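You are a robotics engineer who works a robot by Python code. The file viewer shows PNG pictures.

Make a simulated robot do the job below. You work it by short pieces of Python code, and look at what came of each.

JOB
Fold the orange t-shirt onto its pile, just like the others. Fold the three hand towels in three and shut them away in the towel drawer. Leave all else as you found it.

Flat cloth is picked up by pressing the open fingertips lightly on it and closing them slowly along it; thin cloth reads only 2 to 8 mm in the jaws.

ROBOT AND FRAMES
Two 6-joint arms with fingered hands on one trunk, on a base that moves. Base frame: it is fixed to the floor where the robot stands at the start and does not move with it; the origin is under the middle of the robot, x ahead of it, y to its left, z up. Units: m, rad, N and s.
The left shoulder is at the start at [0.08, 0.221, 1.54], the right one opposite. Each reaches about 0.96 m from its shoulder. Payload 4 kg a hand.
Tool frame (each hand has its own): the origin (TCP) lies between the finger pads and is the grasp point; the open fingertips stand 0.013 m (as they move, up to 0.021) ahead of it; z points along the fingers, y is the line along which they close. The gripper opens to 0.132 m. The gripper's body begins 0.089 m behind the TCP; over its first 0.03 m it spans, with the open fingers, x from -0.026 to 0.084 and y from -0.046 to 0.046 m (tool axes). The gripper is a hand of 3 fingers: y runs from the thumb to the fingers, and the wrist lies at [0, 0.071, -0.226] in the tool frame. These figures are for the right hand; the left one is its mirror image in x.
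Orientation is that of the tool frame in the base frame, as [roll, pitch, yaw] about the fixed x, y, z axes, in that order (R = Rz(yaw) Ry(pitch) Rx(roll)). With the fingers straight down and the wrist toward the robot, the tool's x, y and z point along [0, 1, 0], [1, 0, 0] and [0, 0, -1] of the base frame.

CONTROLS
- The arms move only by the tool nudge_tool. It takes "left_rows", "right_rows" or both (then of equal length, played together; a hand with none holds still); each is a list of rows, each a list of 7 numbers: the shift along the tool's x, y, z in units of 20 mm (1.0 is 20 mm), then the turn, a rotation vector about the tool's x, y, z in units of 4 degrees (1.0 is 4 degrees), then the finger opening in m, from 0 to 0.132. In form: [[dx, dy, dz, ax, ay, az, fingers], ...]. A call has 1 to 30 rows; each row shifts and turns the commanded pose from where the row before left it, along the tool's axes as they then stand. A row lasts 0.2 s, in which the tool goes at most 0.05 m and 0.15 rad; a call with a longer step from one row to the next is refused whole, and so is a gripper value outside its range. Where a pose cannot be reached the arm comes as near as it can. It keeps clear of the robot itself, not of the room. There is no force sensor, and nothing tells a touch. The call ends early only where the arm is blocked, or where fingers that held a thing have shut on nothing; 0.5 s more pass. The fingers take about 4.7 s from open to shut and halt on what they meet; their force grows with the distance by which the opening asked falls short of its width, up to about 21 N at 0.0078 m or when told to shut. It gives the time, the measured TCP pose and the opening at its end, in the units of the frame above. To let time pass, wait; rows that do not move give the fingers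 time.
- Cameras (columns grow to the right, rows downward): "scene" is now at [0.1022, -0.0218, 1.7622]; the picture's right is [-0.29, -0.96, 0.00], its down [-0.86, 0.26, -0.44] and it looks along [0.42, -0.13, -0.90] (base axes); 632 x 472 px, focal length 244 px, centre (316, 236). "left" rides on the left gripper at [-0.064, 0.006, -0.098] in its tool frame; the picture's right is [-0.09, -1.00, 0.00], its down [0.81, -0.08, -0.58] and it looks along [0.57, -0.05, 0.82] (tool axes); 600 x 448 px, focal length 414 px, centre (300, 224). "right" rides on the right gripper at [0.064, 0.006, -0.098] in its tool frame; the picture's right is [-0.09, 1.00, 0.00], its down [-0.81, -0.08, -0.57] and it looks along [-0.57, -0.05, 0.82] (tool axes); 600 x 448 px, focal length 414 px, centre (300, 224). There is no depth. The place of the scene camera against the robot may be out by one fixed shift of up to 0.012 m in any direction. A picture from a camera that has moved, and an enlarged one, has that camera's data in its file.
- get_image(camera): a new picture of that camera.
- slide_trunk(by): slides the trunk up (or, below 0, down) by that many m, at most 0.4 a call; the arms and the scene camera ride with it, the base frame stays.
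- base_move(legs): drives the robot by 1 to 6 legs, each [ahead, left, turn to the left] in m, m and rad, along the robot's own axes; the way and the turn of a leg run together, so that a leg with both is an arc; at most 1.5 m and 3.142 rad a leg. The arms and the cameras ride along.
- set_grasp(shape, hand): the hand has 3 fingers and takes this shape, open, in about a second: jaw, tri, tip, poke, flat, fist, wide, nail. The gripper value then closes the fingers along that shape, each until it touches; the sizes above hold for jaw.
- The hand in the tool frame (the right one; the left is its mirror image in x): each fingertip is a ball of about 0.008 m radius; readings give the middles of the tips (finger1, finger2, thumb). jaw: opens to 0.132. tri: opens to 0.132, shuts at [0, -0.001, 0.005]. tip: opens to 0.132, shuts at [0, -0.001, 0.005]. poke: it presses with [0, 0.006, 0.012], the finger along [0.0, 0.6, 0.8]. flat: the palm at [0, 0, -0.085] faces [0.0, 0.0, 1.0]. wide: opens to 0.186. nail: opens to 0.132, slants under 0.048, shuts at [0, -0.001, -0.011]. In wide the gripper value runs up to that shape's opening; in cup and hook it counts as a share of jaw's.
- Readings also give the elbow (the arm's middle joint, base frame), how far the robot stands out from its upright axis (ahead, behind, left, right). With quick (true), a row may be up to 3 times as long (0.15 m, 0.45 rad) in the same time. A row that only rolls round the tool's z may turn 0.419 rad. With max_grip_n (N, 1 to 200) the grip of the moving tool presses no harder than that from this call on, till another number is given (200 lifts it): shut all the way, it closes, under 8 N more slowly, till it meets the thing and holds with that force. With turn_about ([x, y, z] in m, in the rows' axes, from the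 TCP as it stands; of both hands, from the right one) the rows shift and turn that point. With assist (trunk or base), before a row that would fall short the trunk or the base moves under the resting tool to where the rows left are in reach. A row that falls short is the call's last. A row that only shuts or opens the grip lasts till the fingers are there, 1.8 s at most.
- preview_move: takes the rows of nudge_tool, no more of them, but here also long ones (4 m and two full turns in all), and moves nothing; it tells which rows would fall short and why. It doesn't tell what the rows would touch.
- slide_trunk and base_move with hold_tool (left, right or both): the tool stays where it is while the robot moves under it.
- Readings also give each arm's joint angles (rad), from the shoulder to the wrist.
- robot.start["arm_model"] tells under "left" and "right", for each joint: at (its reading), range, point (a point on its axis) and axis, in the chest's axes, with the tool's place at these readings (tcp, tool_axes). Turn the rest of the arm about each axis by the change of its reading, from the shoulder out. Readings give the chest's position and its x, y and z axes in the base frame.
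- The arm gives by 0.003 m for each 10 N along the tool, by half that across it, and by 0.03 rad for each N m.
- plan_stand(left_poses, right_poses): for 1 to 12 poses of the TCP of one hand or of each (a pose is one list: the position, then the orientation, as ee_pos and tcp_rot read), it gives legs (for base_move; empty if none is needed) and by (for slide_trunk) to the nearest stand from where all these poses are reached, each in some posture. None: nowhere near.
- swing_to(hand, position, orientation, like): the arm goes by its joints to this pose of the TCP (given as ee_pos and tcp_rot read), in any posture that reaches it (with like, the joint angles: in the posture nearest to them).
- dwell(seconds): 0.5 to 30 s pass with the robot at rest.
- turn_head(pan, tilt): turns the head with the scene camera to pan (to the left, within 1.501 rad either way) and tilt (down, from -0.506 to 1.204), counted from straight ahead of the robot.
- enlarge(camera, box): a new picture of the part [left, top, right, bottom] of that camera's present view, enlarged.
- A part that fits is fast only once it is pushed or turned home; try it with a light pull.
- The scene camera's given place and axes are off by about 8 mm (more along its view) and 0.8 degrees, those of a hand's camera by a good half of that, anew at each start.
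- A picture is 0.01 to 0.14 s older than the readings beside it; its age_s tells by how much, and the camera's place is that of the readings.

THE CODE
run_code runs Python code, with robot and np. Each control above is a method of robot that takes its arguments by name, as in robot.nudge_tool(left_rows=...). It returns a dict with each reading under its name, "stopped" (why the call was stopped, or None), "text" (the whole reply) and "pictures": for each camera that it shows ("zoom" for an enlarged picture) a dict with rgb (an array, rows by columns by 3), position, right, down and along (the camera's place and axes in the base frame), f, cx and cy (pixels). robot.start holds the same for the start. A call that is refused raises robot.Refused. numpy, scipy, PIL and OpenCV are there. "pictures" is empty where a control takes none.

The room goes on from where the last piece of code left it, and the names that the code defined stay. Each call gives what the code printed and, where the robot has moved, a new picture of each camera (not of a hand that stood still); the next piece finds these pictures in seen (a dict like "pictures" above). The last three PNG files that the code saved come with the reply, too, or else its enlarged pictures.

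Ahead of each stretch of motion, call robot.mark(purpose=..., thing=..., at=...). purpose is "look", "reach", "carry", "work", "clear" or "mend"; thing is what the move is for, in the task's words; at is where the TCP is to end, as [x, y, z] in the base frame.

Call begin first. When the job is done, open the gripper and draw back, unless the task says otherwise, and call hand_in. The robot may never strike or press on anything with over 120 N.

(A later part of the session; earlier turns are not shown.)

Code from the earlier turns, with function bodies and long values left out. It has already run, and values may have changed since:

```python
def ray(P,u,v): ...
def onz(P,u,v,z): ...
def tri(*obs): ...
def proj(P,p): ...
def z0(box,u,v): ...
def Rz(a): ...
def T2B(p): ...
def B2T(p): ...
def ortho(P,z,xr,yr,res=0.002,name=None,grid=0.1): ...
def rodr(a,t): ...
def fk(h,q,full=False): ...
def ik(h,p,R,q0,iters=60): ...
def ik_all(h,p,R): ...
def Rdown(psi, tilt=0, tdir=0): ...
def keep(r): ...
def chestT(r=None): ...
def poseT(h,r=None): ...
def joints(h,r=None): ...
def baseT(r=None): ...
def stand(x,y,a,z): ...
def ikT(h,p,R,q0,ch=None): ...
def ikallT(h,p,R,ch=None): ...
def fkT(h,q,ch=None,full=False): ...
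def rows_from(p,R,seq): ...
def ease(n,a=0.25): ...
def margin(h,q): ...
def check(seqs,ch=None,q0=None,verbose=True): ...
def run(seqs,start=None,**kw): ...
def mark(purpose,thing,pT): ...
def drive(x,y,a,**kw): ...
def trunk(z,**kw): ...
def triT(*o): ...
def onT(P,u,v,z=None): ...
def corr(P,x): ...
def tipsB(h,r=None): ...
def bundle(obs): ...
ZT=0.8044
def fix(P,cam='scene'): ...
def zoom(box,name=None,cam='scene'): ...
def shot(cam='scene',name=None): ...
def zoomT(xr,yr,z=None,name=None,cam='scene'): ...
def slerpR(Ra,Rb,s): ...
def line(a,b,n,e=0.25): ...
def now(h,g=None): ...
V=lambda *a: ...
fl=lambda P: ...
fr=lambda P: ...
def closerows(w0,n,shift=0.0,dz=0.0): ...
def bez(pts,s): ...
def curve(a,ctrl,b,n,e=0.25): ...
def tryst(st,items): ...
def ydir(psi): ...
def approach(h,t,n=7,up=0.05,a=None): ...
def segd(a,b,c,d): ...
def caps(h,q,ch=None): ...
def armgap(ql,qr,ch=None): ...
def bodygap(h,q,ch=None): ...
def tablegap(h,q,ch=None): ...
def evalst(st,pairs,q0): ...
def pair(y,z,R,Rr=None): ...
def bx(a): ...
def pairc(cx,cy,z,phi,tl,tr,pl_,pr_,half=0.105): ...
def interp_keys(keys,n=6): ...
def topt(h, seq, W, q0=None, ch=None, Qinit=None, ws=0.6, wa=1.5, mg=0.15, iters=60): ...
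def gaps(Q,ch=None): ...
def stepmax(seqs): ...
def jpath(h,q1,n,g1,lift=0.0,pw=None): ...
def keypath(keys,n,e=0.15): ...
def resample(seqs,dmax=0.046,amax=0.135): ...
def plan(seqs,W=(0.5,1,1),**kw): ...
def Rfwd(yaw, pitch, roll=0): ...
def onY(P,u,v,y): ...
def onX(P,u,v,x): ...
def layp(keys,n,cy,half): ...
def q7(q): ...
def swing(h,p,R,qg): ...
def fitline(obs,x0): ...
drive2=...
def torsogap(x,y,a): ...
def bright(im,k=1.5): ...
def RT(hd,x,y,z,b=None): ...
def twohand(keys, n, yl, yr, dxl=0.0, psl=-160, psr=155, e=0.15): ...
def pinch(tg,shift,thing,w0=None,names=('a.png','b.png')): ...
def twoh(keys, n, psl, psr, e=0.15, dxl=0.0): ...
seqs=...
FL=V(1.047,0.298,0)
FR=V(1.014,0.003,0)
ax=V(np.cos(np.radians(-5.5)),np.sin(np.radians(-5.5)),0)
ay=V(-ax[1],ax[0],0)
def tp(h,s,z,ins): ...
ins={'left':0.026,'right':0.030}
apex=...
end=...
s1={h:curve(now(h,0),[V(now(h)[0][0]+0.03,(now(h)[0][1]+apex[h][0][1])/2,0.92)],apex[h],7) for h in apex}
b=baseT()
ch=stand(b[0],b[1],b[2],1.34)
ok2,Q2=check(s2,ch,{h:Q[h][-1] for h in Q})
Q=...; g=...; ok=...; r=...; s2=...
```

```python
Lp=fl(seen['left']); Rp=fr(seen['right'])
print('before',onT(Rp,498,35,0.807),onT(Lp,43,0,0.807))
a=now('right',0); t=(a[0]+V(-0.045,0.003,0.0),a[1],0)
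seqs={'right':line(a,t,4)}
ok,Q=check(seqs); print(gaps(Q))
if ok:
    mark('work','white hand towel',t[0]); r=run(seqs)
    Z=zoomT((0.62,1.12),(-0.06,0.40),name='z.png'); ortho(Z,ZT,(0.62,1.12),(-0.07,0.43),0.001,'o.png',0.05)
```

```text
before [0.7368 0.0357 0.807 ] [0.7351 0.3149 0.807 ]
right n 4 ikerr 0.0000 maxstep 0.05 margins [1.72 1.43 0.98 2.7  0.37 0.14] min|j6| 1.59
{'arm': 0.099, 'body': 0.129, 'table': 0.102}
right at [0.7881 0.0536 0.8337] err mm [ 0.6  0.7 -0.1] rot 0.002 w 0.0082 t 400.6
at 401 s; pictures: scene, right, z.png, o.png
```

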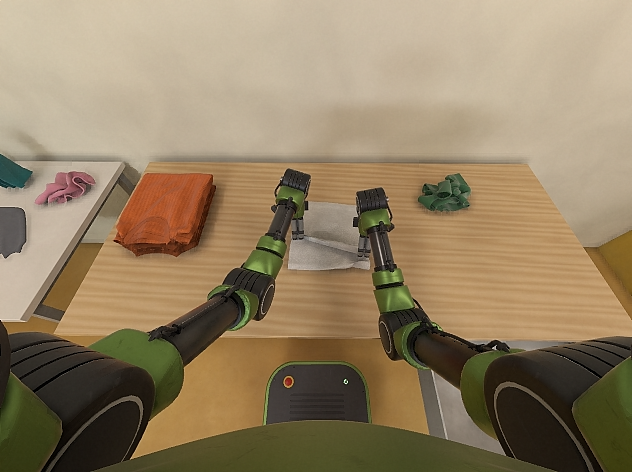

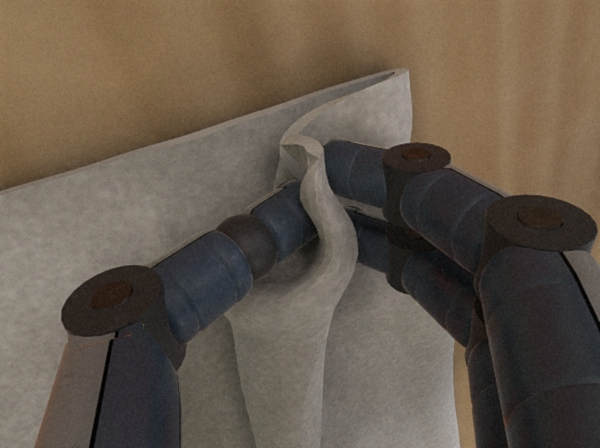

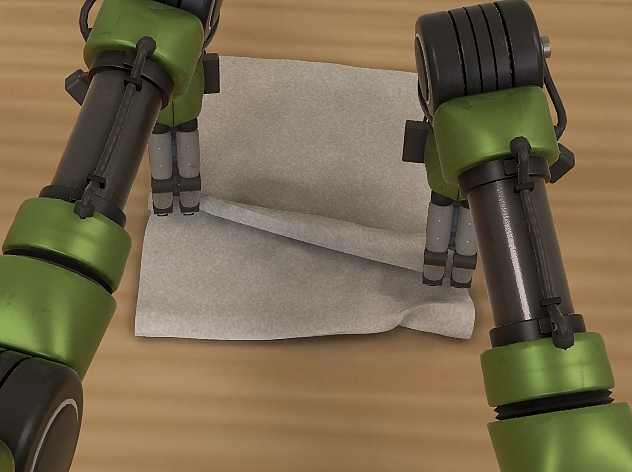

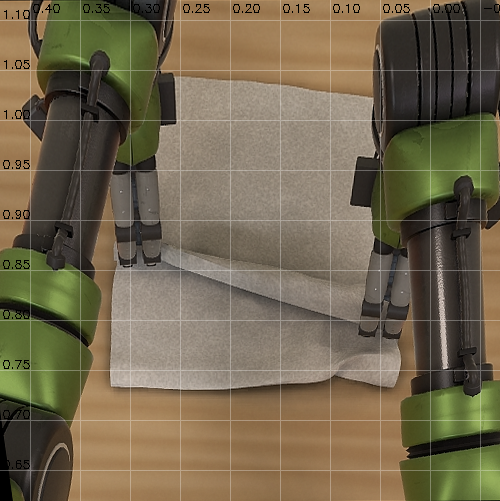

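```python
Z1=zoom([220,40,460,220],'r2.png','right')
Z2=zoomT((0.70,0.90),(0.0,0.2),name='z2.png')
Z3=zoom([100,150,400,448],'l2.png','left')
print(onT(fr(seen['right']),408,70,0.807))
```

```text
[0.7325 0.0371 0.807 ]
at 401 s; pictures: r2.png, z2.png, l2.png
```

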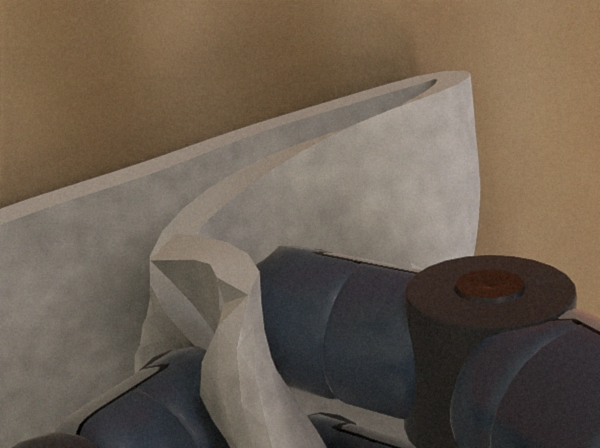

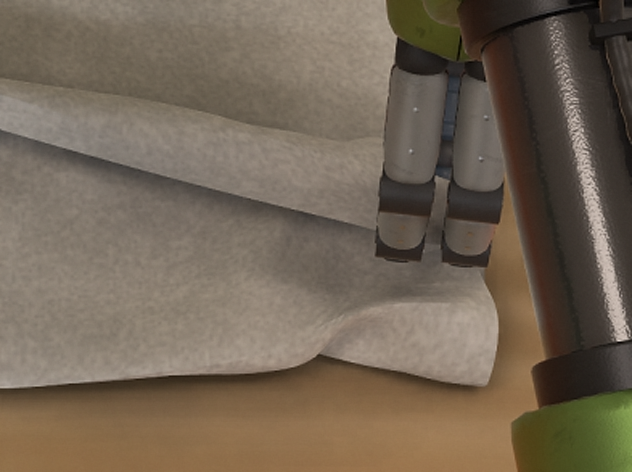

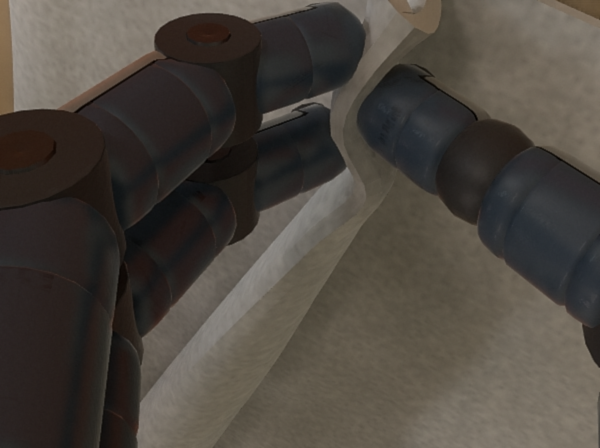

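```python
ap={'left':(V(0.735,0.301,0.918),Rdown(-170,5,180),0),'right':(V(0.668,0.067,0.882),Rdown(165,0,0),0)}
s1={'left':curve(now('left',0),[V(0.82,0.294,0.905)],ap['left'],8),'right':curve(now('right',0),[V(0.75,0.06,0.895)],ap['right'],8)}
print([round(float(np.linalg.norm(a[0]-b[0])),3) for a,b in zip(s1['left'],s1['right'])])
ok,Q=check(s1); g=gaps(Q); print(g,stepmax(s1))
if ok and g['arm']>0.015:
    mark('mend','white hand towel',ap['left'][0]); r=run(s1)
    Z=zoomT((0.62,1.12),(-0.06,0.40),name='z.png')
```

```text
[0.246, 0.246, 0.246, 0.245, 0.245, 0.246, 0.246, 0.246]
left n 8 ikerr 0.0000 maxstep 0.15 margins [1.45 1.24 0.47 2.53 0.34 0.25] min|j6| 1.53
right n 8 ikerr 0.0000 maxstep 0.13 margins [1.53 0.92 0.27 2.48 0.35 0.15] min|j6| 1.47
{'arm': 0.103, 'body': 0.028, 'table': 0.108} [0.0238 0.0668]
left at [0.736  0.3016 0.9181] err mm [1.  0.6 0.1] rot 0.005 w 0.0096 t 402.7
right at [0.6683 0.0663 0.8816] err mm [ 0.3 -0.7 -0.4] rot 0.004 w 0.008 t 402.7
at 403 s; pictures: scene, right, left, z.png
```

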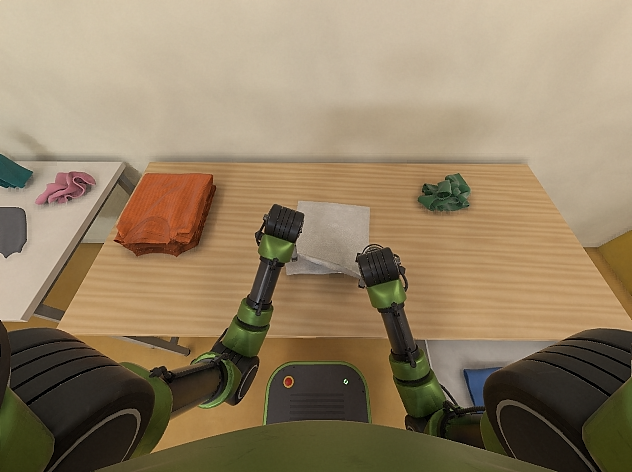

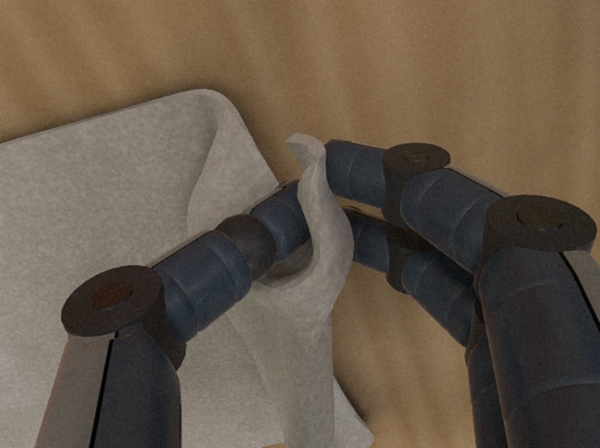

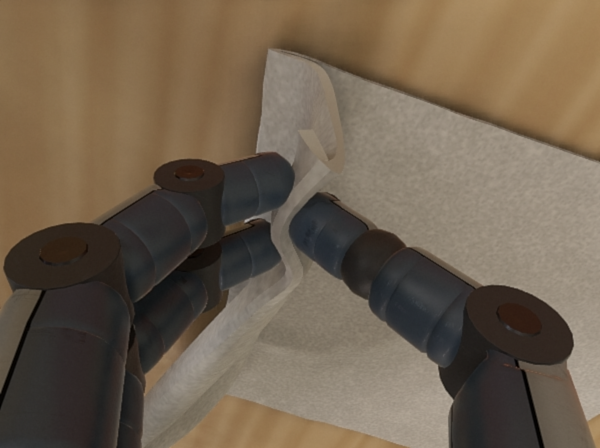

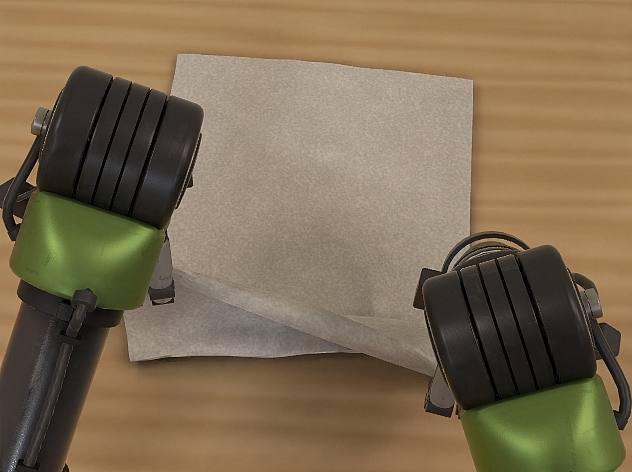

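```python
Lp=fl(seen['left']); Rp=fr(seen['right'])
print(onT(Rp,205,90,0.81),onT(Lp,268,48,0.808),onT(Z,177,54),onT(Z,473,80))
end={'left':(V(0.854,0.290,0.834),Rdown(-172,25,180),0),'right':(V(0.785,0.055,0.832),Rdown(169,25,180),0)}
s2={'left':curve(now('left',0),[V(0.815,0.294,0.91)],end['left'],8),'right':curve(now('right',0),[V(0.745,0.06,0.882)],end['right'],8)}
print([round(float(np.linalg.norm(a[0]-b[0])),3) for a,b in zip(s2['left'],s2['right'])])
ok,Q=check(s2); g=gaps(Q); print(g,stepmax(s2))
if ok and g['arm']>0.015:
    mark('work','white hand towel',end['left'][0]); r=run(s2)
    Z=zoomT((0.62,1.12),(-0.06,0.40),name='z.png'); ortho(Z,ZT,(0.62,1.12),(-0.07,0.43),0.001,'o.png',0.05)
```

```text
[0.7049 0.0393 0.81  ] [0.7089 0.3204 0.808 ] [1.0463 0.2988 0.8044] [1.0142 0.0029 0.8044]
[0.247, 0.247, 0.247, 0.246, 0.246, 0.245, 0.245, 0.245]
left n 8 ikerr 0.0000 maxstep 0.15 margins [1.47 1.28 0.51 2.55 0.34 0.25] min|j6| 1.52
right n 8 ikerr 0.0000 maxstep 0.12 margins [1.56 0.96 0.3  2.51 0.36 0.15] min|j6| 1.50
{'arm': 0.102, 'body': 0.028, 'table': 0.1} [0.023  0.0664]
left at [0.8532 0.2904 0.8337] err mm [-0.8  0.4 -0.3] rot 0.004 w 0.0098 t 404.9
right at [0.7838 0.0551 0.8329] err mm [-1.2  0.1  0.9] rot 0.003 w 0.008 t 404.9
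at 405 s; pictures: scene, right, left, z.png, o.png
```

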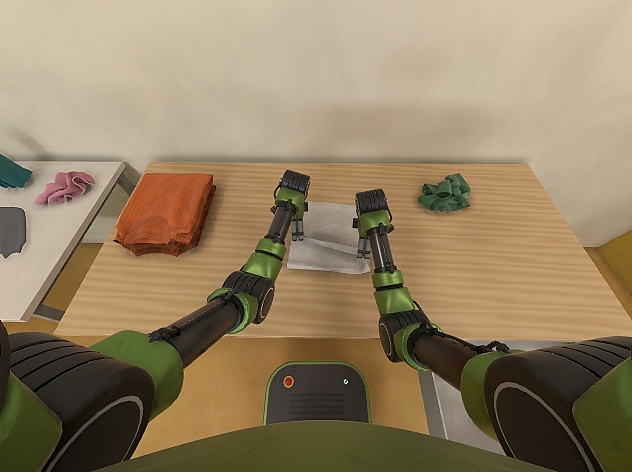

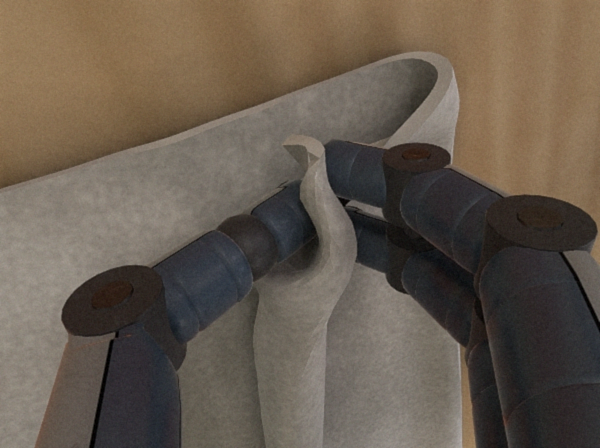

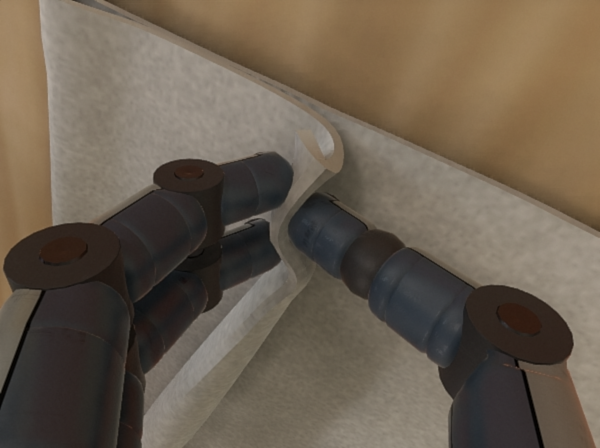

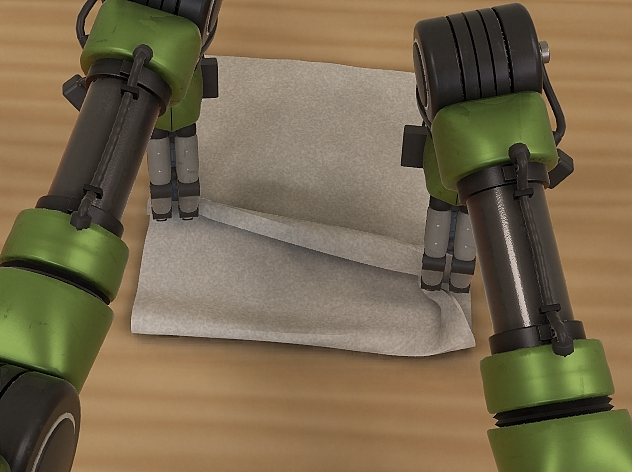

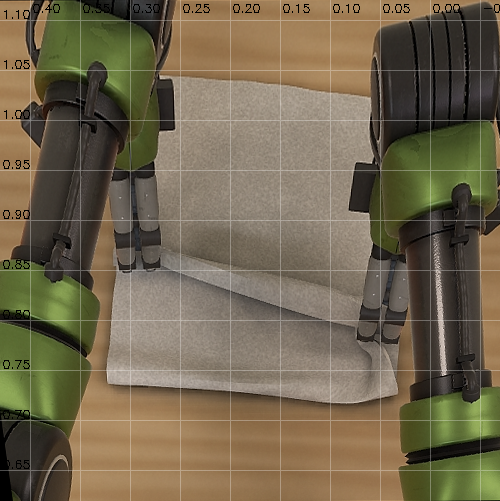

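```python
hov={'left':(V(1.022,0.279,0.865),Rdown(-170),0.036),'right':(V(0.993,0.027,0.865),Rdown(160),0.036)}
seqs={}
for h,fw in (('left',0.03),('right',0.05)):
    a=now(h); 
    b=(a[0]+V(0.012,0,0.002),a[1],0.036)
    s=[(a[0]+(b[0]-a[0])*k/5,a[1],a[2]+(0.036-a[2])*k/5) for k in range(1,6)]
    s+=curve(b,[b[0]+V(fw,-0.003,0.005),b[0]+V(fw+0.05,-0.005,0.045)],hov[h],10)
    seqs[h]=s
ok,Q=check(seqs); g=gaps(Q); print(g,stepmax(seqs))
if ok and g['arm']>0.015:
    mark('reach','white hand towel',hov['left'][0]); r=run(seqs)
    Z=zoomT((0.62,1.12),(-0.06,0.40),name='z.png'); ortho(Z,ZT,(0.62,1.12),(-0.07,0.43),0.001,'o.png',0.05)
```

```text
left n 15 ikerr 0.0000 maxstep 0.08 margins [1.58 1.39 0.82 2.53 0.49 0.25] min|j6| 1.00
right n 15 ikerr 0.0000 maxstep 0.08 margins [1.72 1.43 0.97 2.55 0.37 0.15] min|j6| 1.14
{'arm': 0.096, 'body': 0.127, 'table': 0.101} [0.0249 0.0562]
left at [1.0224 0.2794 0.866 ] err mm [0.4 0.4 1. ] rot 0.003 w 0.0342 t 409.1
right at [0.9937 0.0274 0.8654] err mm [0.7 0.4 0.4] rot 0.005 w 0.0358 t 409.1
at 409 s; pictures: scene, right, left, z.png, o.png
```

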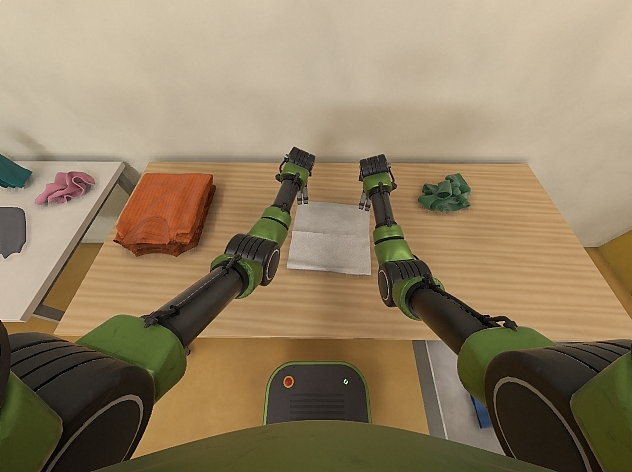

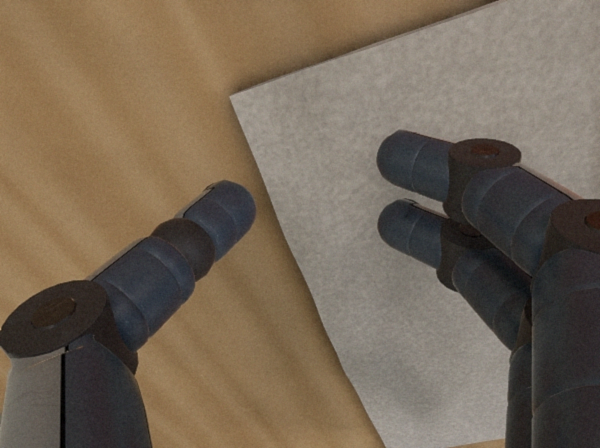

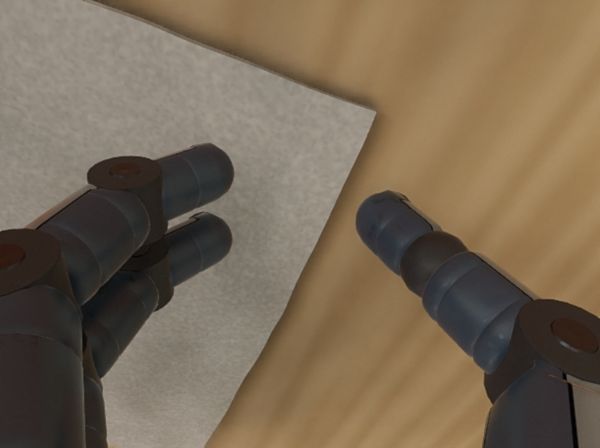

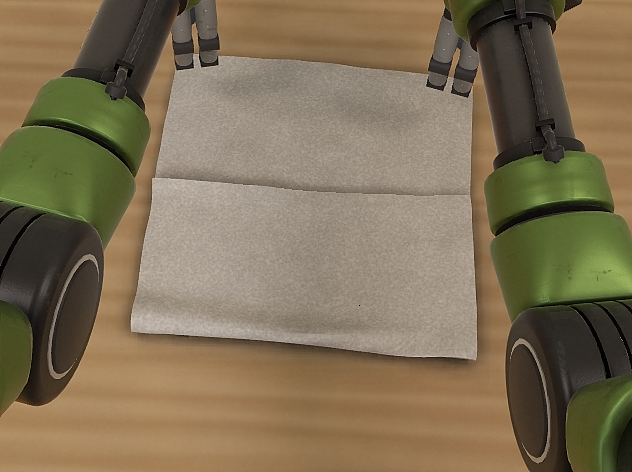

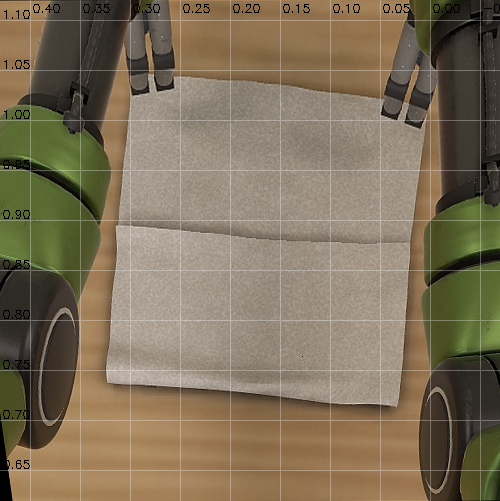

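```python
Lp=fl(seen['left']); Rp=fr(seen['right'])
cl=onT(Lp,376,111,0.805); cr=onT(Rp,230,96,0.805); print(cl,cr,onT(Lp,300,280,0.805),onT(Rp,310,290,0.805))
ax=V(np.cos(np.radians(-5.5)),np.sin(np.radians(-5.5)),0); ay=V(-ax[1],ax[0],0)
tg={}
for h,c,sg,ps in (('left',cl,-1,-170),('right',cr,1,160)):
    th=c-ax*0.002+ay*sg*0.019   # thumb tip centre
    p=th+ydir(ps)*(0.018+0.008); p[2]=0.8128
    tg[h]=(p,Rdown(ps),0.036); print(h,th,p)
r=pinch(tg,{'left':0.0,'right':0.0},'white hand towel')
```

```text
[1.0512 0.2976 0.805 ] [1.0169 0.0014 0.805 ] [1.046  0.2021 0.805 ] [1.0324 0.1096 0.805 ]
left [1.0474 0.2788 0.805 ] [1.0217 0.2743 0.8128]
right [1.0167 0.0205 0.805 ] [0.9923 0.0294 0.8128]
left n 6 ikerr 0.0000 maxstep 0.06 margins [1.58 1.35 0.59 2.47 1.02 0.41] min|j6| 0.83
right n 6 ikerr 0.0000 maxstep 0.04 margins [1.77 1.58 1.   2.52 0.89 0.35] min|j6| 1.00
{'arm': 0.09, 'body': 0.215, 'table': 0.083}
left at [1.0222 0.2743 0.8166] err mm [0.4 0.  3.8] rot 0.005 w 0.0352 t 410.8
right at [0.9923 0.0291 0.8167] err mm [-0.  -0.3  3.9] rot 0.006 w 0.0368 t 410.8
left [1.0214 0.2737 0.8142] 0.012 [[-0.0123, 0.01, 0.003], [0.0128, 0.0099, 0.003], [0.0005, -0.0069, 0.0004]]
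right [0.9921 0.0296 0.8148] 0.0116 [[0.0122, 0.0091, 0.003], [-0.0115, 0.009, 0.0027], [-0.0005, -0.0095, 0.0015]]
at 413 s; pictures: scene, right, left, a.png, b.png
```

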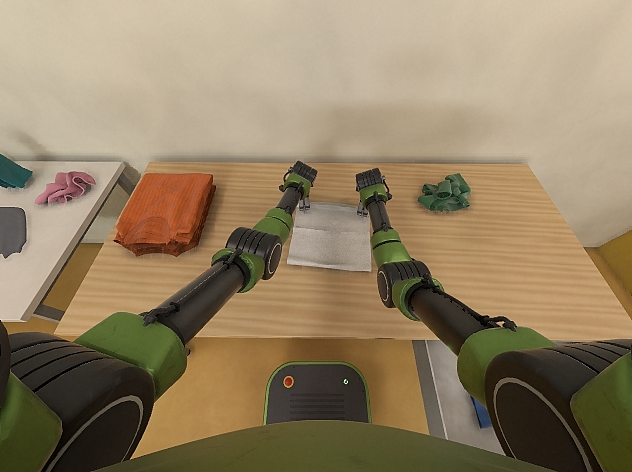

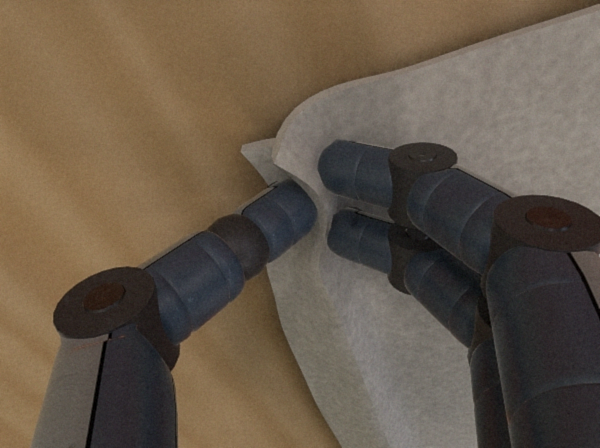

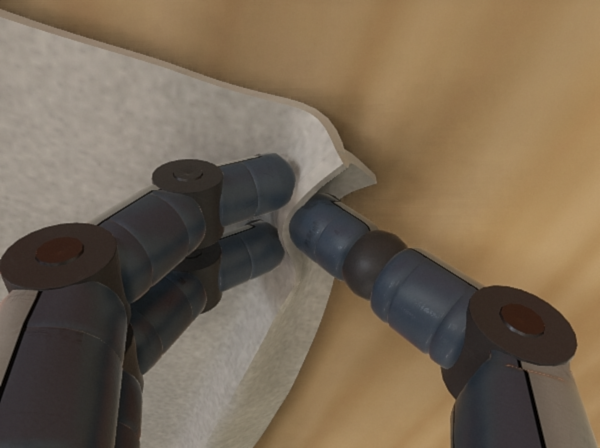

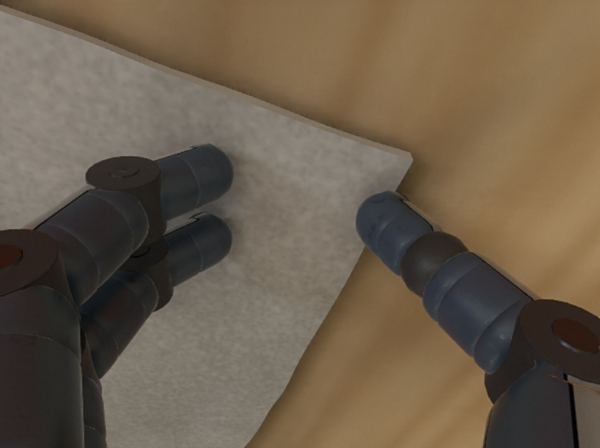

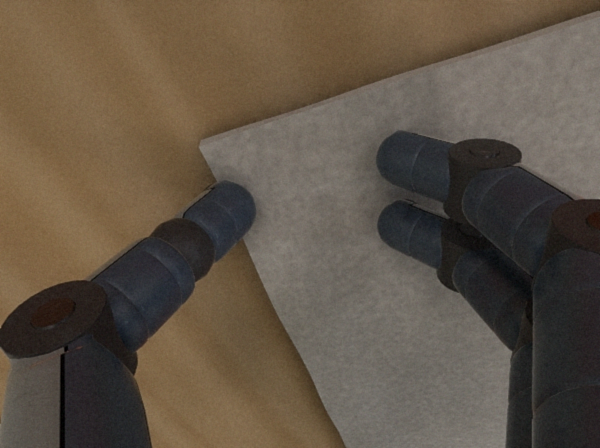

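```python
end={'left':(V(0.802,0.294,0.838),Rdown(-170,25,0),0),'right':(V(0.795,0.051,0.838),Rdown(162,25,0),0)}
seqs={}
for h,zc in (('left',0.938),('right',0.922)):
    a=now(h,0); e=end[h][0]
    c1=a[0]+(e-a[0])*0.12; c1[2]=zc; c2=a[0]+(e-a[0])*0.85; c2[2]=zc
    seqs[h]=curve(a,[c1,c2],end[h],14)
ok,Q=check(seqs); g=gaps(Q); print(g,stepmax(seqs))
if ok and g['arm']>0.015:
    mark('work','white hand towel',end['left'][0]); r=run(seqs)
    Z=zoomT((0.62,1.12),(-0.06,0.40),name='z.png'); ortho(Z,ZT,(0.62,1.12),(-0.07,0.43),0.001,'o.png',0.05)
```

```text
left n 14 ikerr 0.0000 maxstep 0.18 margins [1.39 1.04 0.63 2.14 0.84 0.38] min|j6| 0.86
right n 14 ikerr 0.0000 maxstep 0.14 margins [1.61 0.95 0.54 2.25 0.84 0.36] min|j6| 0.82
{'arm': 0.089, 'body': 0.026, 'table': 0.088} [0.0261 0.0381]
left at [0.8019 0.2941 0.8363] err mm [-0.1  0.1 -1.7] rot 0.008 w 0.0086 t 417.4
right at [0.7952 0.0503 0.8361] err mm [ 0.2 -0.7 -1.9] rot 0.008 w 0.0106 t 417.4
at 417 s; pictures: scene, right, left, z.png, o.png
```

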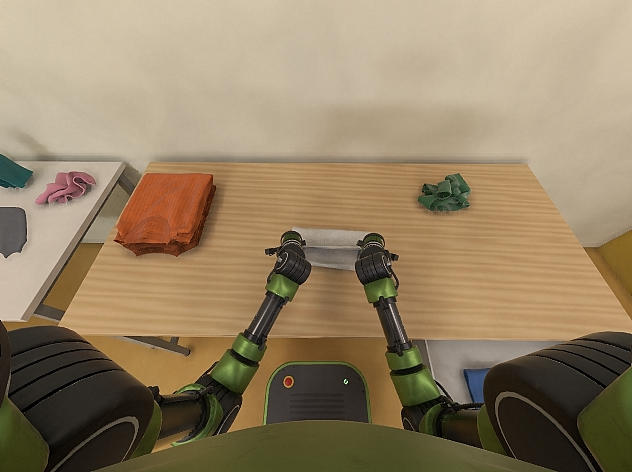

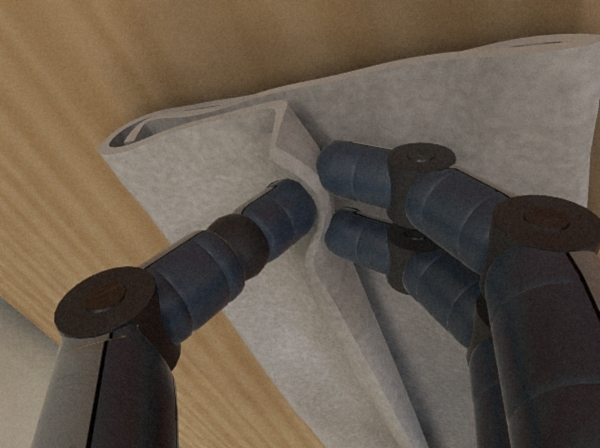

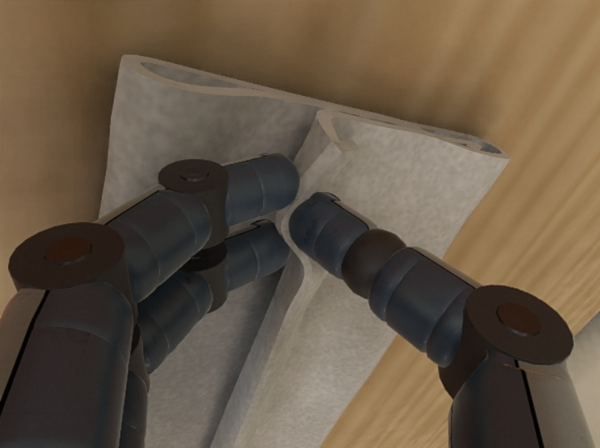

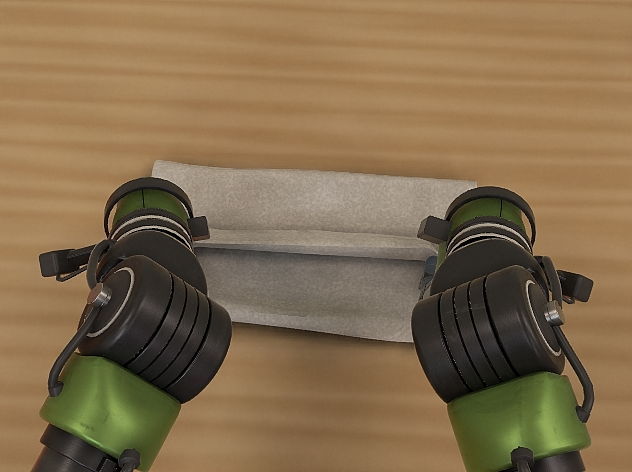

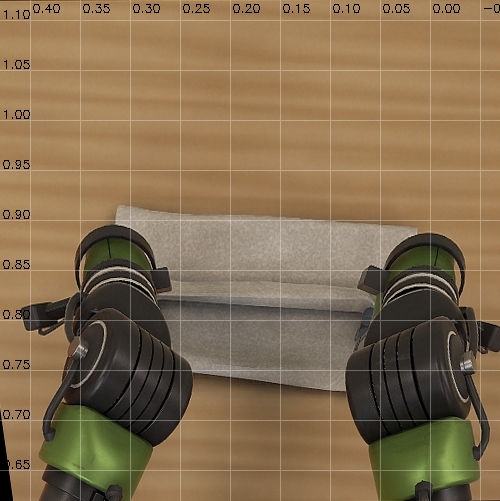

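```python
hov={'left':(V(0.765,0.282,0.868),Rdown(-178),0.052),'right':(V(0.748,0.073,0.868),Rdown(168),0.052)}
seqs={}
for h in ('left','right'):
    a=now(h)
    b=(a[0]+V(-0.016,0,0.003),a[1],0.036)
    s=[(a[0]+(b[0]-a[0])*k/5,a[1],a[2]+(0.036-a[2])*k/5) for k in range(1,6)]
    s+=curve(b,[b[0]+V(-0.04,0,0.008)],hov[h],6)
    seqs[h]=s
ok,Q=check(seqs); g=gaps(Q); print(g,stepmax(seqs))
if ok and g['arm']>0.015:
    mark('reach','white hand towel',hov['left'][0]); r=run(seqs)
    Z=zoomT((0.62,1.12),(-0.06,0.40),name='z.png'); ortho(Z,0.812,(0.62,1.12),(-0.07,0.43),0.001,'o.png',0.05)
```

```text
left n 11 ikerr 0.0000 maxstep 0.12 margins [1.36 1.01 0.56 2.12 0.63 0.27] min|j6| 0.89
right n 11 ikerr 0.0000 maxstep 0.13 margins [1.6  0.91 0.46 2.24 0.61 0.3 ] min|j6| 0.82
{'arm': 0.072, 'body': 0.025, 'table': 0.087} [0.0115 0.0923]
left at [0.7654 0.2823 0.8674] err mm [ 0.4  0.3 -0.6] rot 0.002 w 0.0512 t 420.9
right at [0.7476 0.0733 0.8688] err mm [-0.4  0.3  0.8] rot 0.007 w 0.0516 t 420.9
at 421 s; pictures: scene, right, left, z.png, o.png
```

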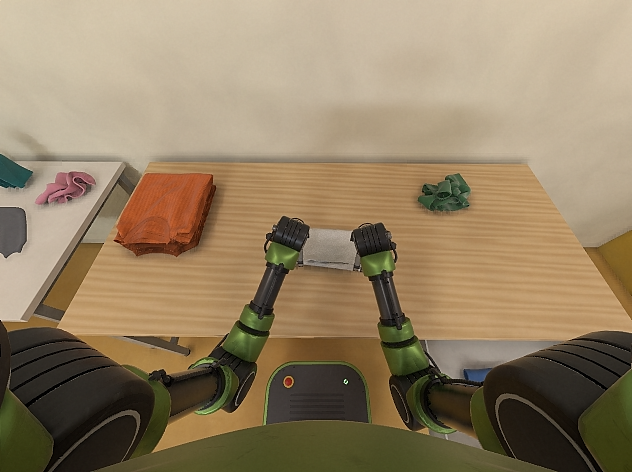

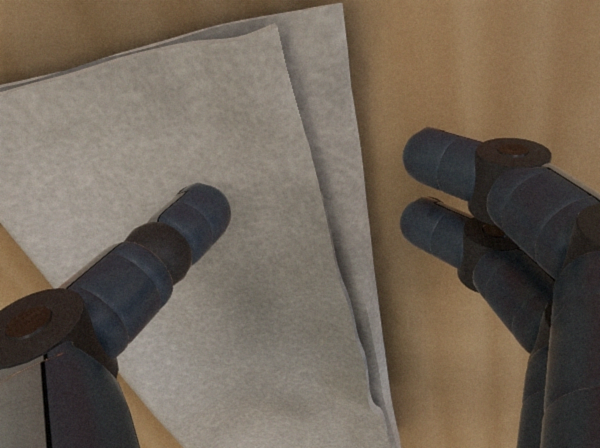

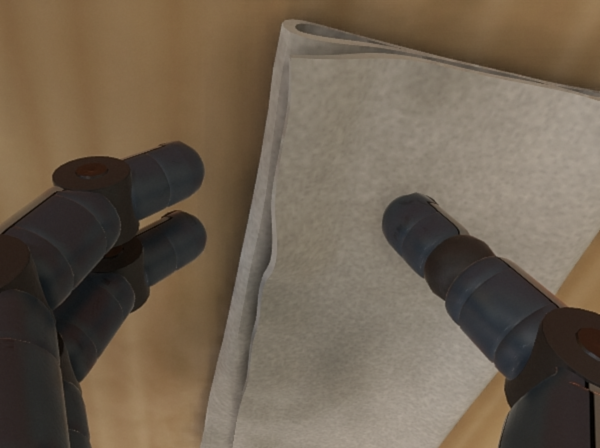

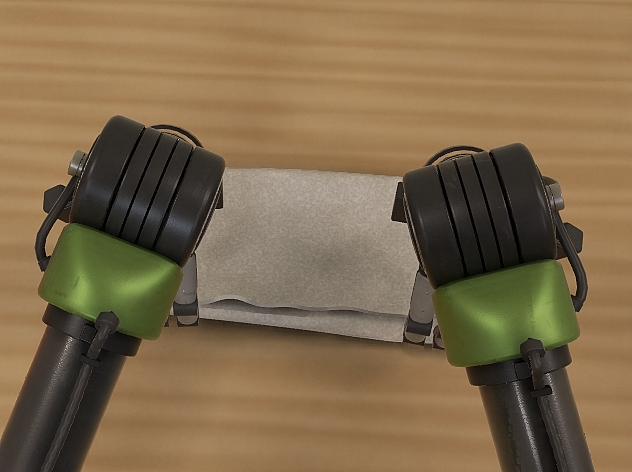

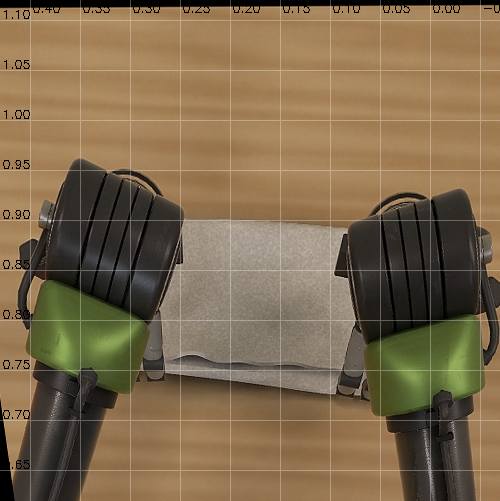

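```python
Lp=fl(seen['left']); Rp=fr(seen['right'])
for P,pts in ((Lp,[(283,20),(267,110),(245,230),(290,57),(272,200)]),(Rp,[(343,4),(352,90),(365,200),(277,25),(305,140)])):
    print([onT(P,*uv,0.812) for uv in pts])
```

```text
[array([0.7573, 0.3256, 0.812 ]), array([0.7544, 0.2939, 0.812 ]), array([0.7488, 0.2364, 0.812 ]), array([0.7609, 0.3141, 0.812 ]), array([0.7597, 0.254 , 0.812 ])]
[array([0.7246, 0.0322, 0.812 ]), array([0.7284, 0.0613, 0.812 ]), array([0.7342, 0.1105, 0.812 ]), array([0.748 , 0.0317, 0.812 ]), array([0.7513, 0.0753, 0.812 ])]
at 421 s; pictures: none, as the robot has not moved
```

```python
tg={'left':(V(0.776,0.283,0.8148),Rdown(-180),0.052),'right':(V(0.756,0.072,0.8148),Rdown(168),0.052)}
r=pinch(tg,{'left':-0.013,'right':-0.013},'white hand towel')
```

```text
left n 6 ikerr 0.0000 maxstep 0.04 margins [1.45 1.2  0.64 2.58 0.66 0.26] min|j6| 1.21
right n 6 ikerr 0.0000 maxstep 0.04 margins [1.6  1.09 0.52 2.55 0.64 0.3 ] min|j6| 1.24
{'arm': 0.073, 'body': 0.042, 'table': 0.085}
left at [0.7766 0.2829 0.8185] err mm [ 0.6 -0.1  3.7] rot 0.016 w 0.0512 t 422.6
right at [0.7576 0.072  0.8193] err mm [ 1.6 -0.   4.5] rot 0.011 w 0.0514 t 422.6
left [0.7887 0.2826 0.817 ] 0.018 [[-0.0118, 0.0136, 0.0034], [0.012, 0.0139, 0.0036], [-0.0002, -0.0114, 0.0014]]
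right [0.7691 0.0693 0.817 ] 0.0198 [[0.0123, 0.0139, 0.0026], [-0.012, 0.0138, 0.003], [0.0, -0.0108, -0.0001]]
at 426 s; pictures: scene, right, left, a.png, b.png
```

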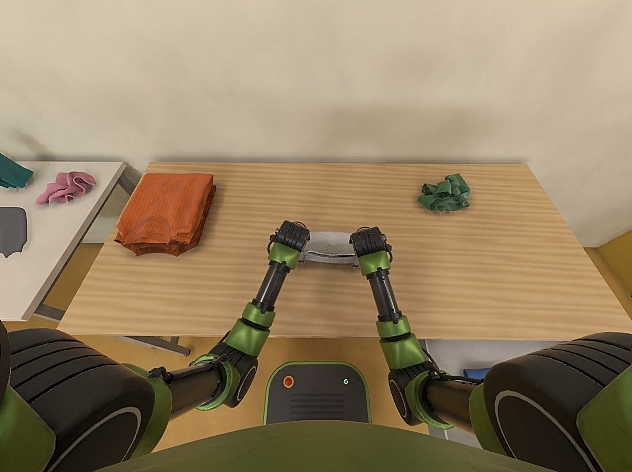

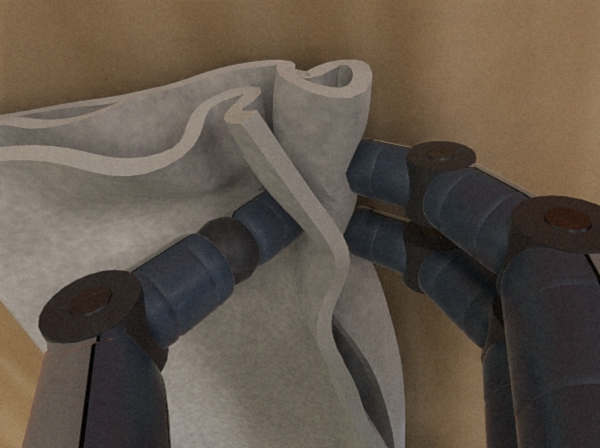

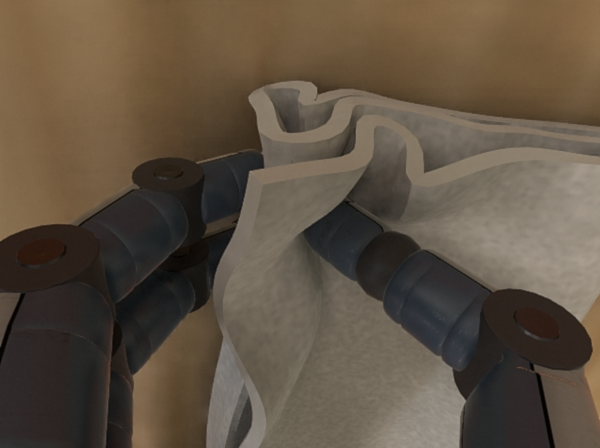

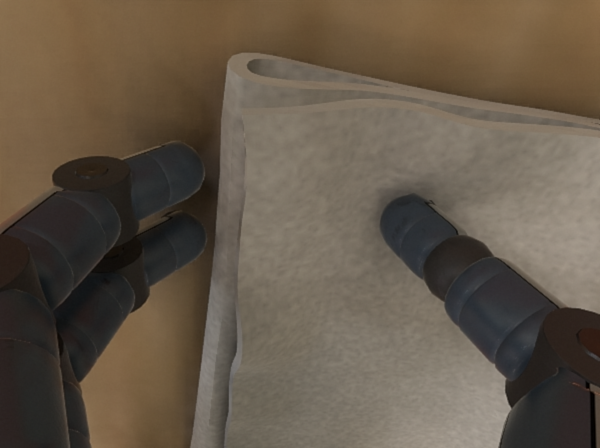

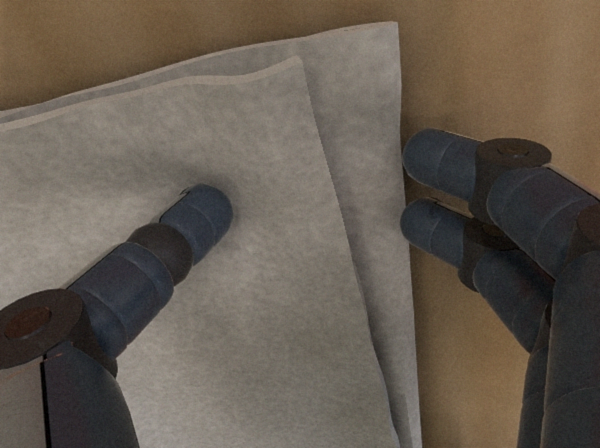

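```python
b=baseT()
seqs={'left':curve(now('left',0),[V(0.80,0.283,0.90)],(V(0.80,b[1]+0.107,0.985),Rdown(-172,10,0),0),9),
      'right':curve(now('right',0),[V(0.785,0.069,0.90)],(V(0.80,b[1]-0.107,0.985),Rdown(170,10,0),0),9)}
ok,Q=check(seqs); g=gaps(Q); print(g,stepmax(seqs))
if ok and g['arm']>0.015:
    mark('carry','white hand towel',seqs['left'][-1][0]); r=run(seqs)
    Z=zoom([236,160,396,280],'z.png')
```

```text
left n 9 ikerr 0.0000 maxstep 0.06 margins [1.47 1.24 0.4  2.52 0.5  0.22] min|j6| 1.22
right n 9 ikerr 0.0000 maxstep 0.05 margins [1.53 1.13 0.4  2.49 0.48 0.25] min|j6| 1.26
{'arm': 0.072, 'body': 0.049, 'table': 0.096} [0.0239 0.0299]
left at [0.8011 0.3216 0.9825] err mm [ 1.1  0.4 -2.5] rot 0.004 w 0.0164 t 428.0
right at [0.8009 0.1068 0.9823] err mm [ 0.9 -0.4 -2.7] rot 0.007 w 0.0172 t 428.0
at 428 s; pictures: scene, right, left, z.png
```

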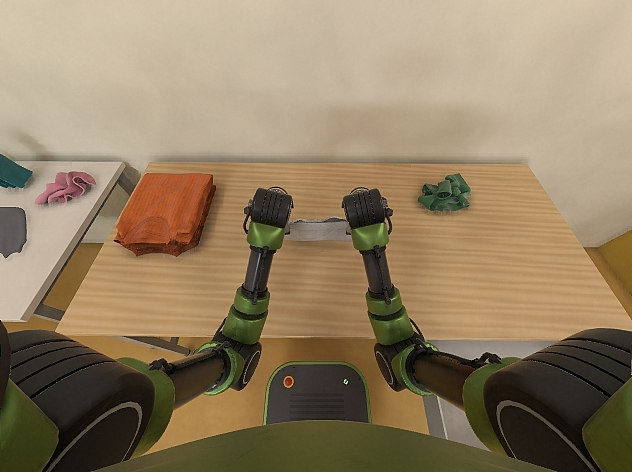

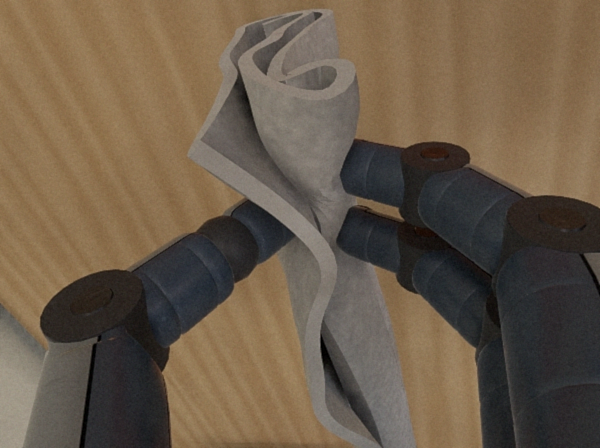

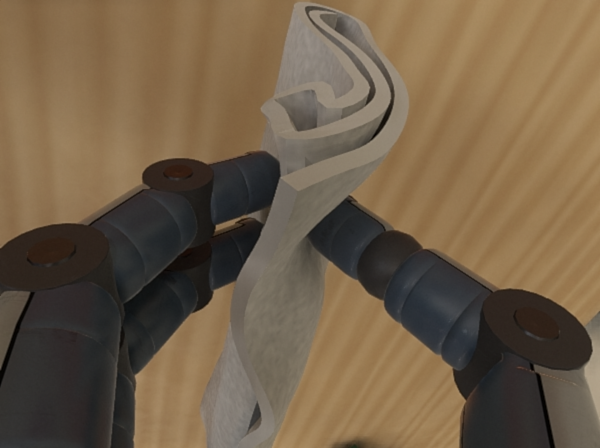

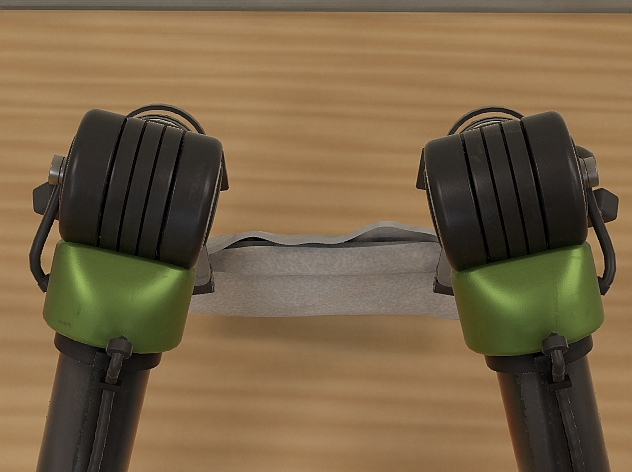

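```python
mark('carry','white hand towel',V(0.40,-0.31,0.985))
r=drive2([(-0.08,0.16,0),(-0.13,-0.408,0)])
print(r['stopped'],poseT('left')[0],poseT('right')[0],r['left_gripper_width'],r['right_gripper_width'],chestT()[0])
Z=zoom([215,180,415,350],'z.png')
```

```text
base [-0.1445 -0.4163 -0.823 ] [0.59, 0.29, 0.32, 0.31]
None [ 0.3911 -0.3153  0.9822] [ 0.3872 -0.5299  0.9823] 0.0164 0.0172 [-0.1447 -0.4138  1.3522]
at 433 s; pictures: scene, right, left, z.png
```

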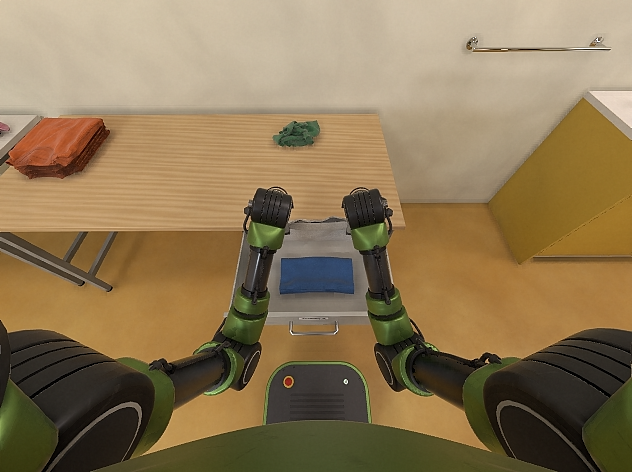

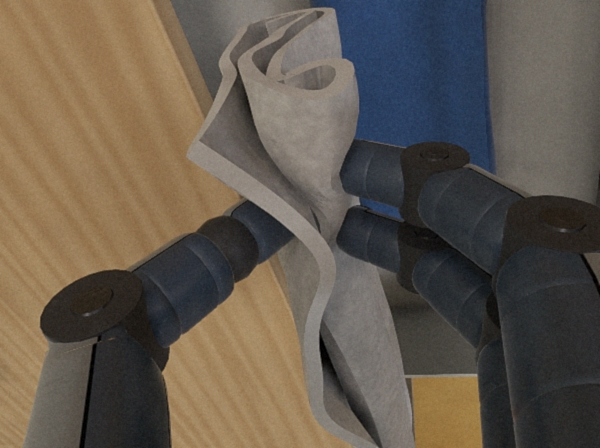

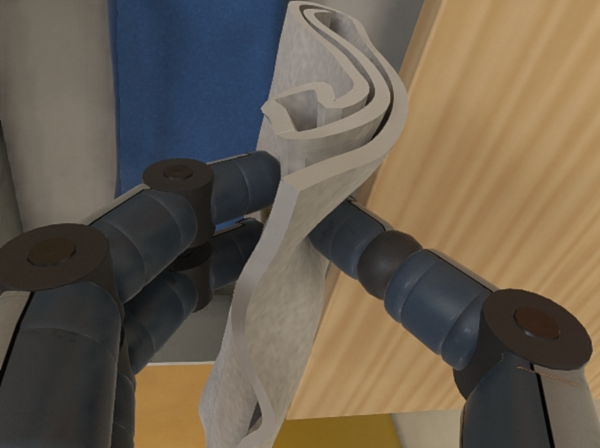

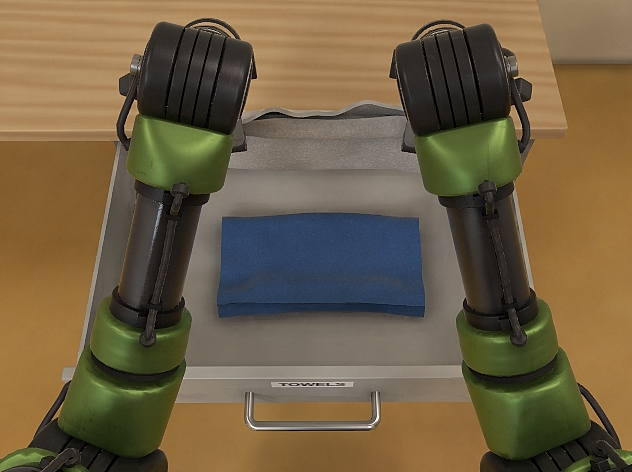

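```python
print([onT(Z,*uv,0.672) for uv in [(222,217),(419,217),(218,316),(424,316)]])
yl,yr=-0.311,-0.526
seqs=twohand([(0.389,0.982,10),(0.414,0.885,18),(0.408,0.809,22),(0.379,0.759,22),(0.344,0.720,16),(0.324,0.699,10)],16,yl,yr,0,psl=-172,psr=170)
ok,Q=check(seqs); g=gaps(Q); print(g,stepmax(seqs))
if ok and g['arm']>0.015:
    mark('carry','white hand towel',V(0.324,yl,0.699)); r=run(seqs)
    Z=zoom([215,180,415,350],'z.png')
```

```text
[array([ 0.4365, -0.2688,  0.672 ]), array([ 0.4339, -0.5665,  0.672 ]), array([ 0.282 , -0.2739,  0.672 ]), array([ 0.2796, -0.5598,  0.672 ])]
left n 16 ikerr 0.0000 maxstep 0.10 margins [1.45 0.97 0.42 2.12 0.54 0.25] min|j6| 0.69
right n 16 ikerr 0.0000 maxstep 0.10 margins [1.46 0.97 0.41 2.12 0.53 0.25] min|j6| 0.70
{'arm': 0.072, 'body': 0.032, 'table': 0.149} [0.0232 0.0605]
left at [ 0.3241 -0.3126  0.6997] err mm [ 0.1 -1.6  0.7] rot 0.006 w 0.0142 t 437.1
right at [ 0.3245 -0.5268  0.6993] err mm [ 0.5 -0.8  0.3] rot 0.005 w 0.0156 t 437.1
at 437 s; pictures: scene, right, left, z.png
```

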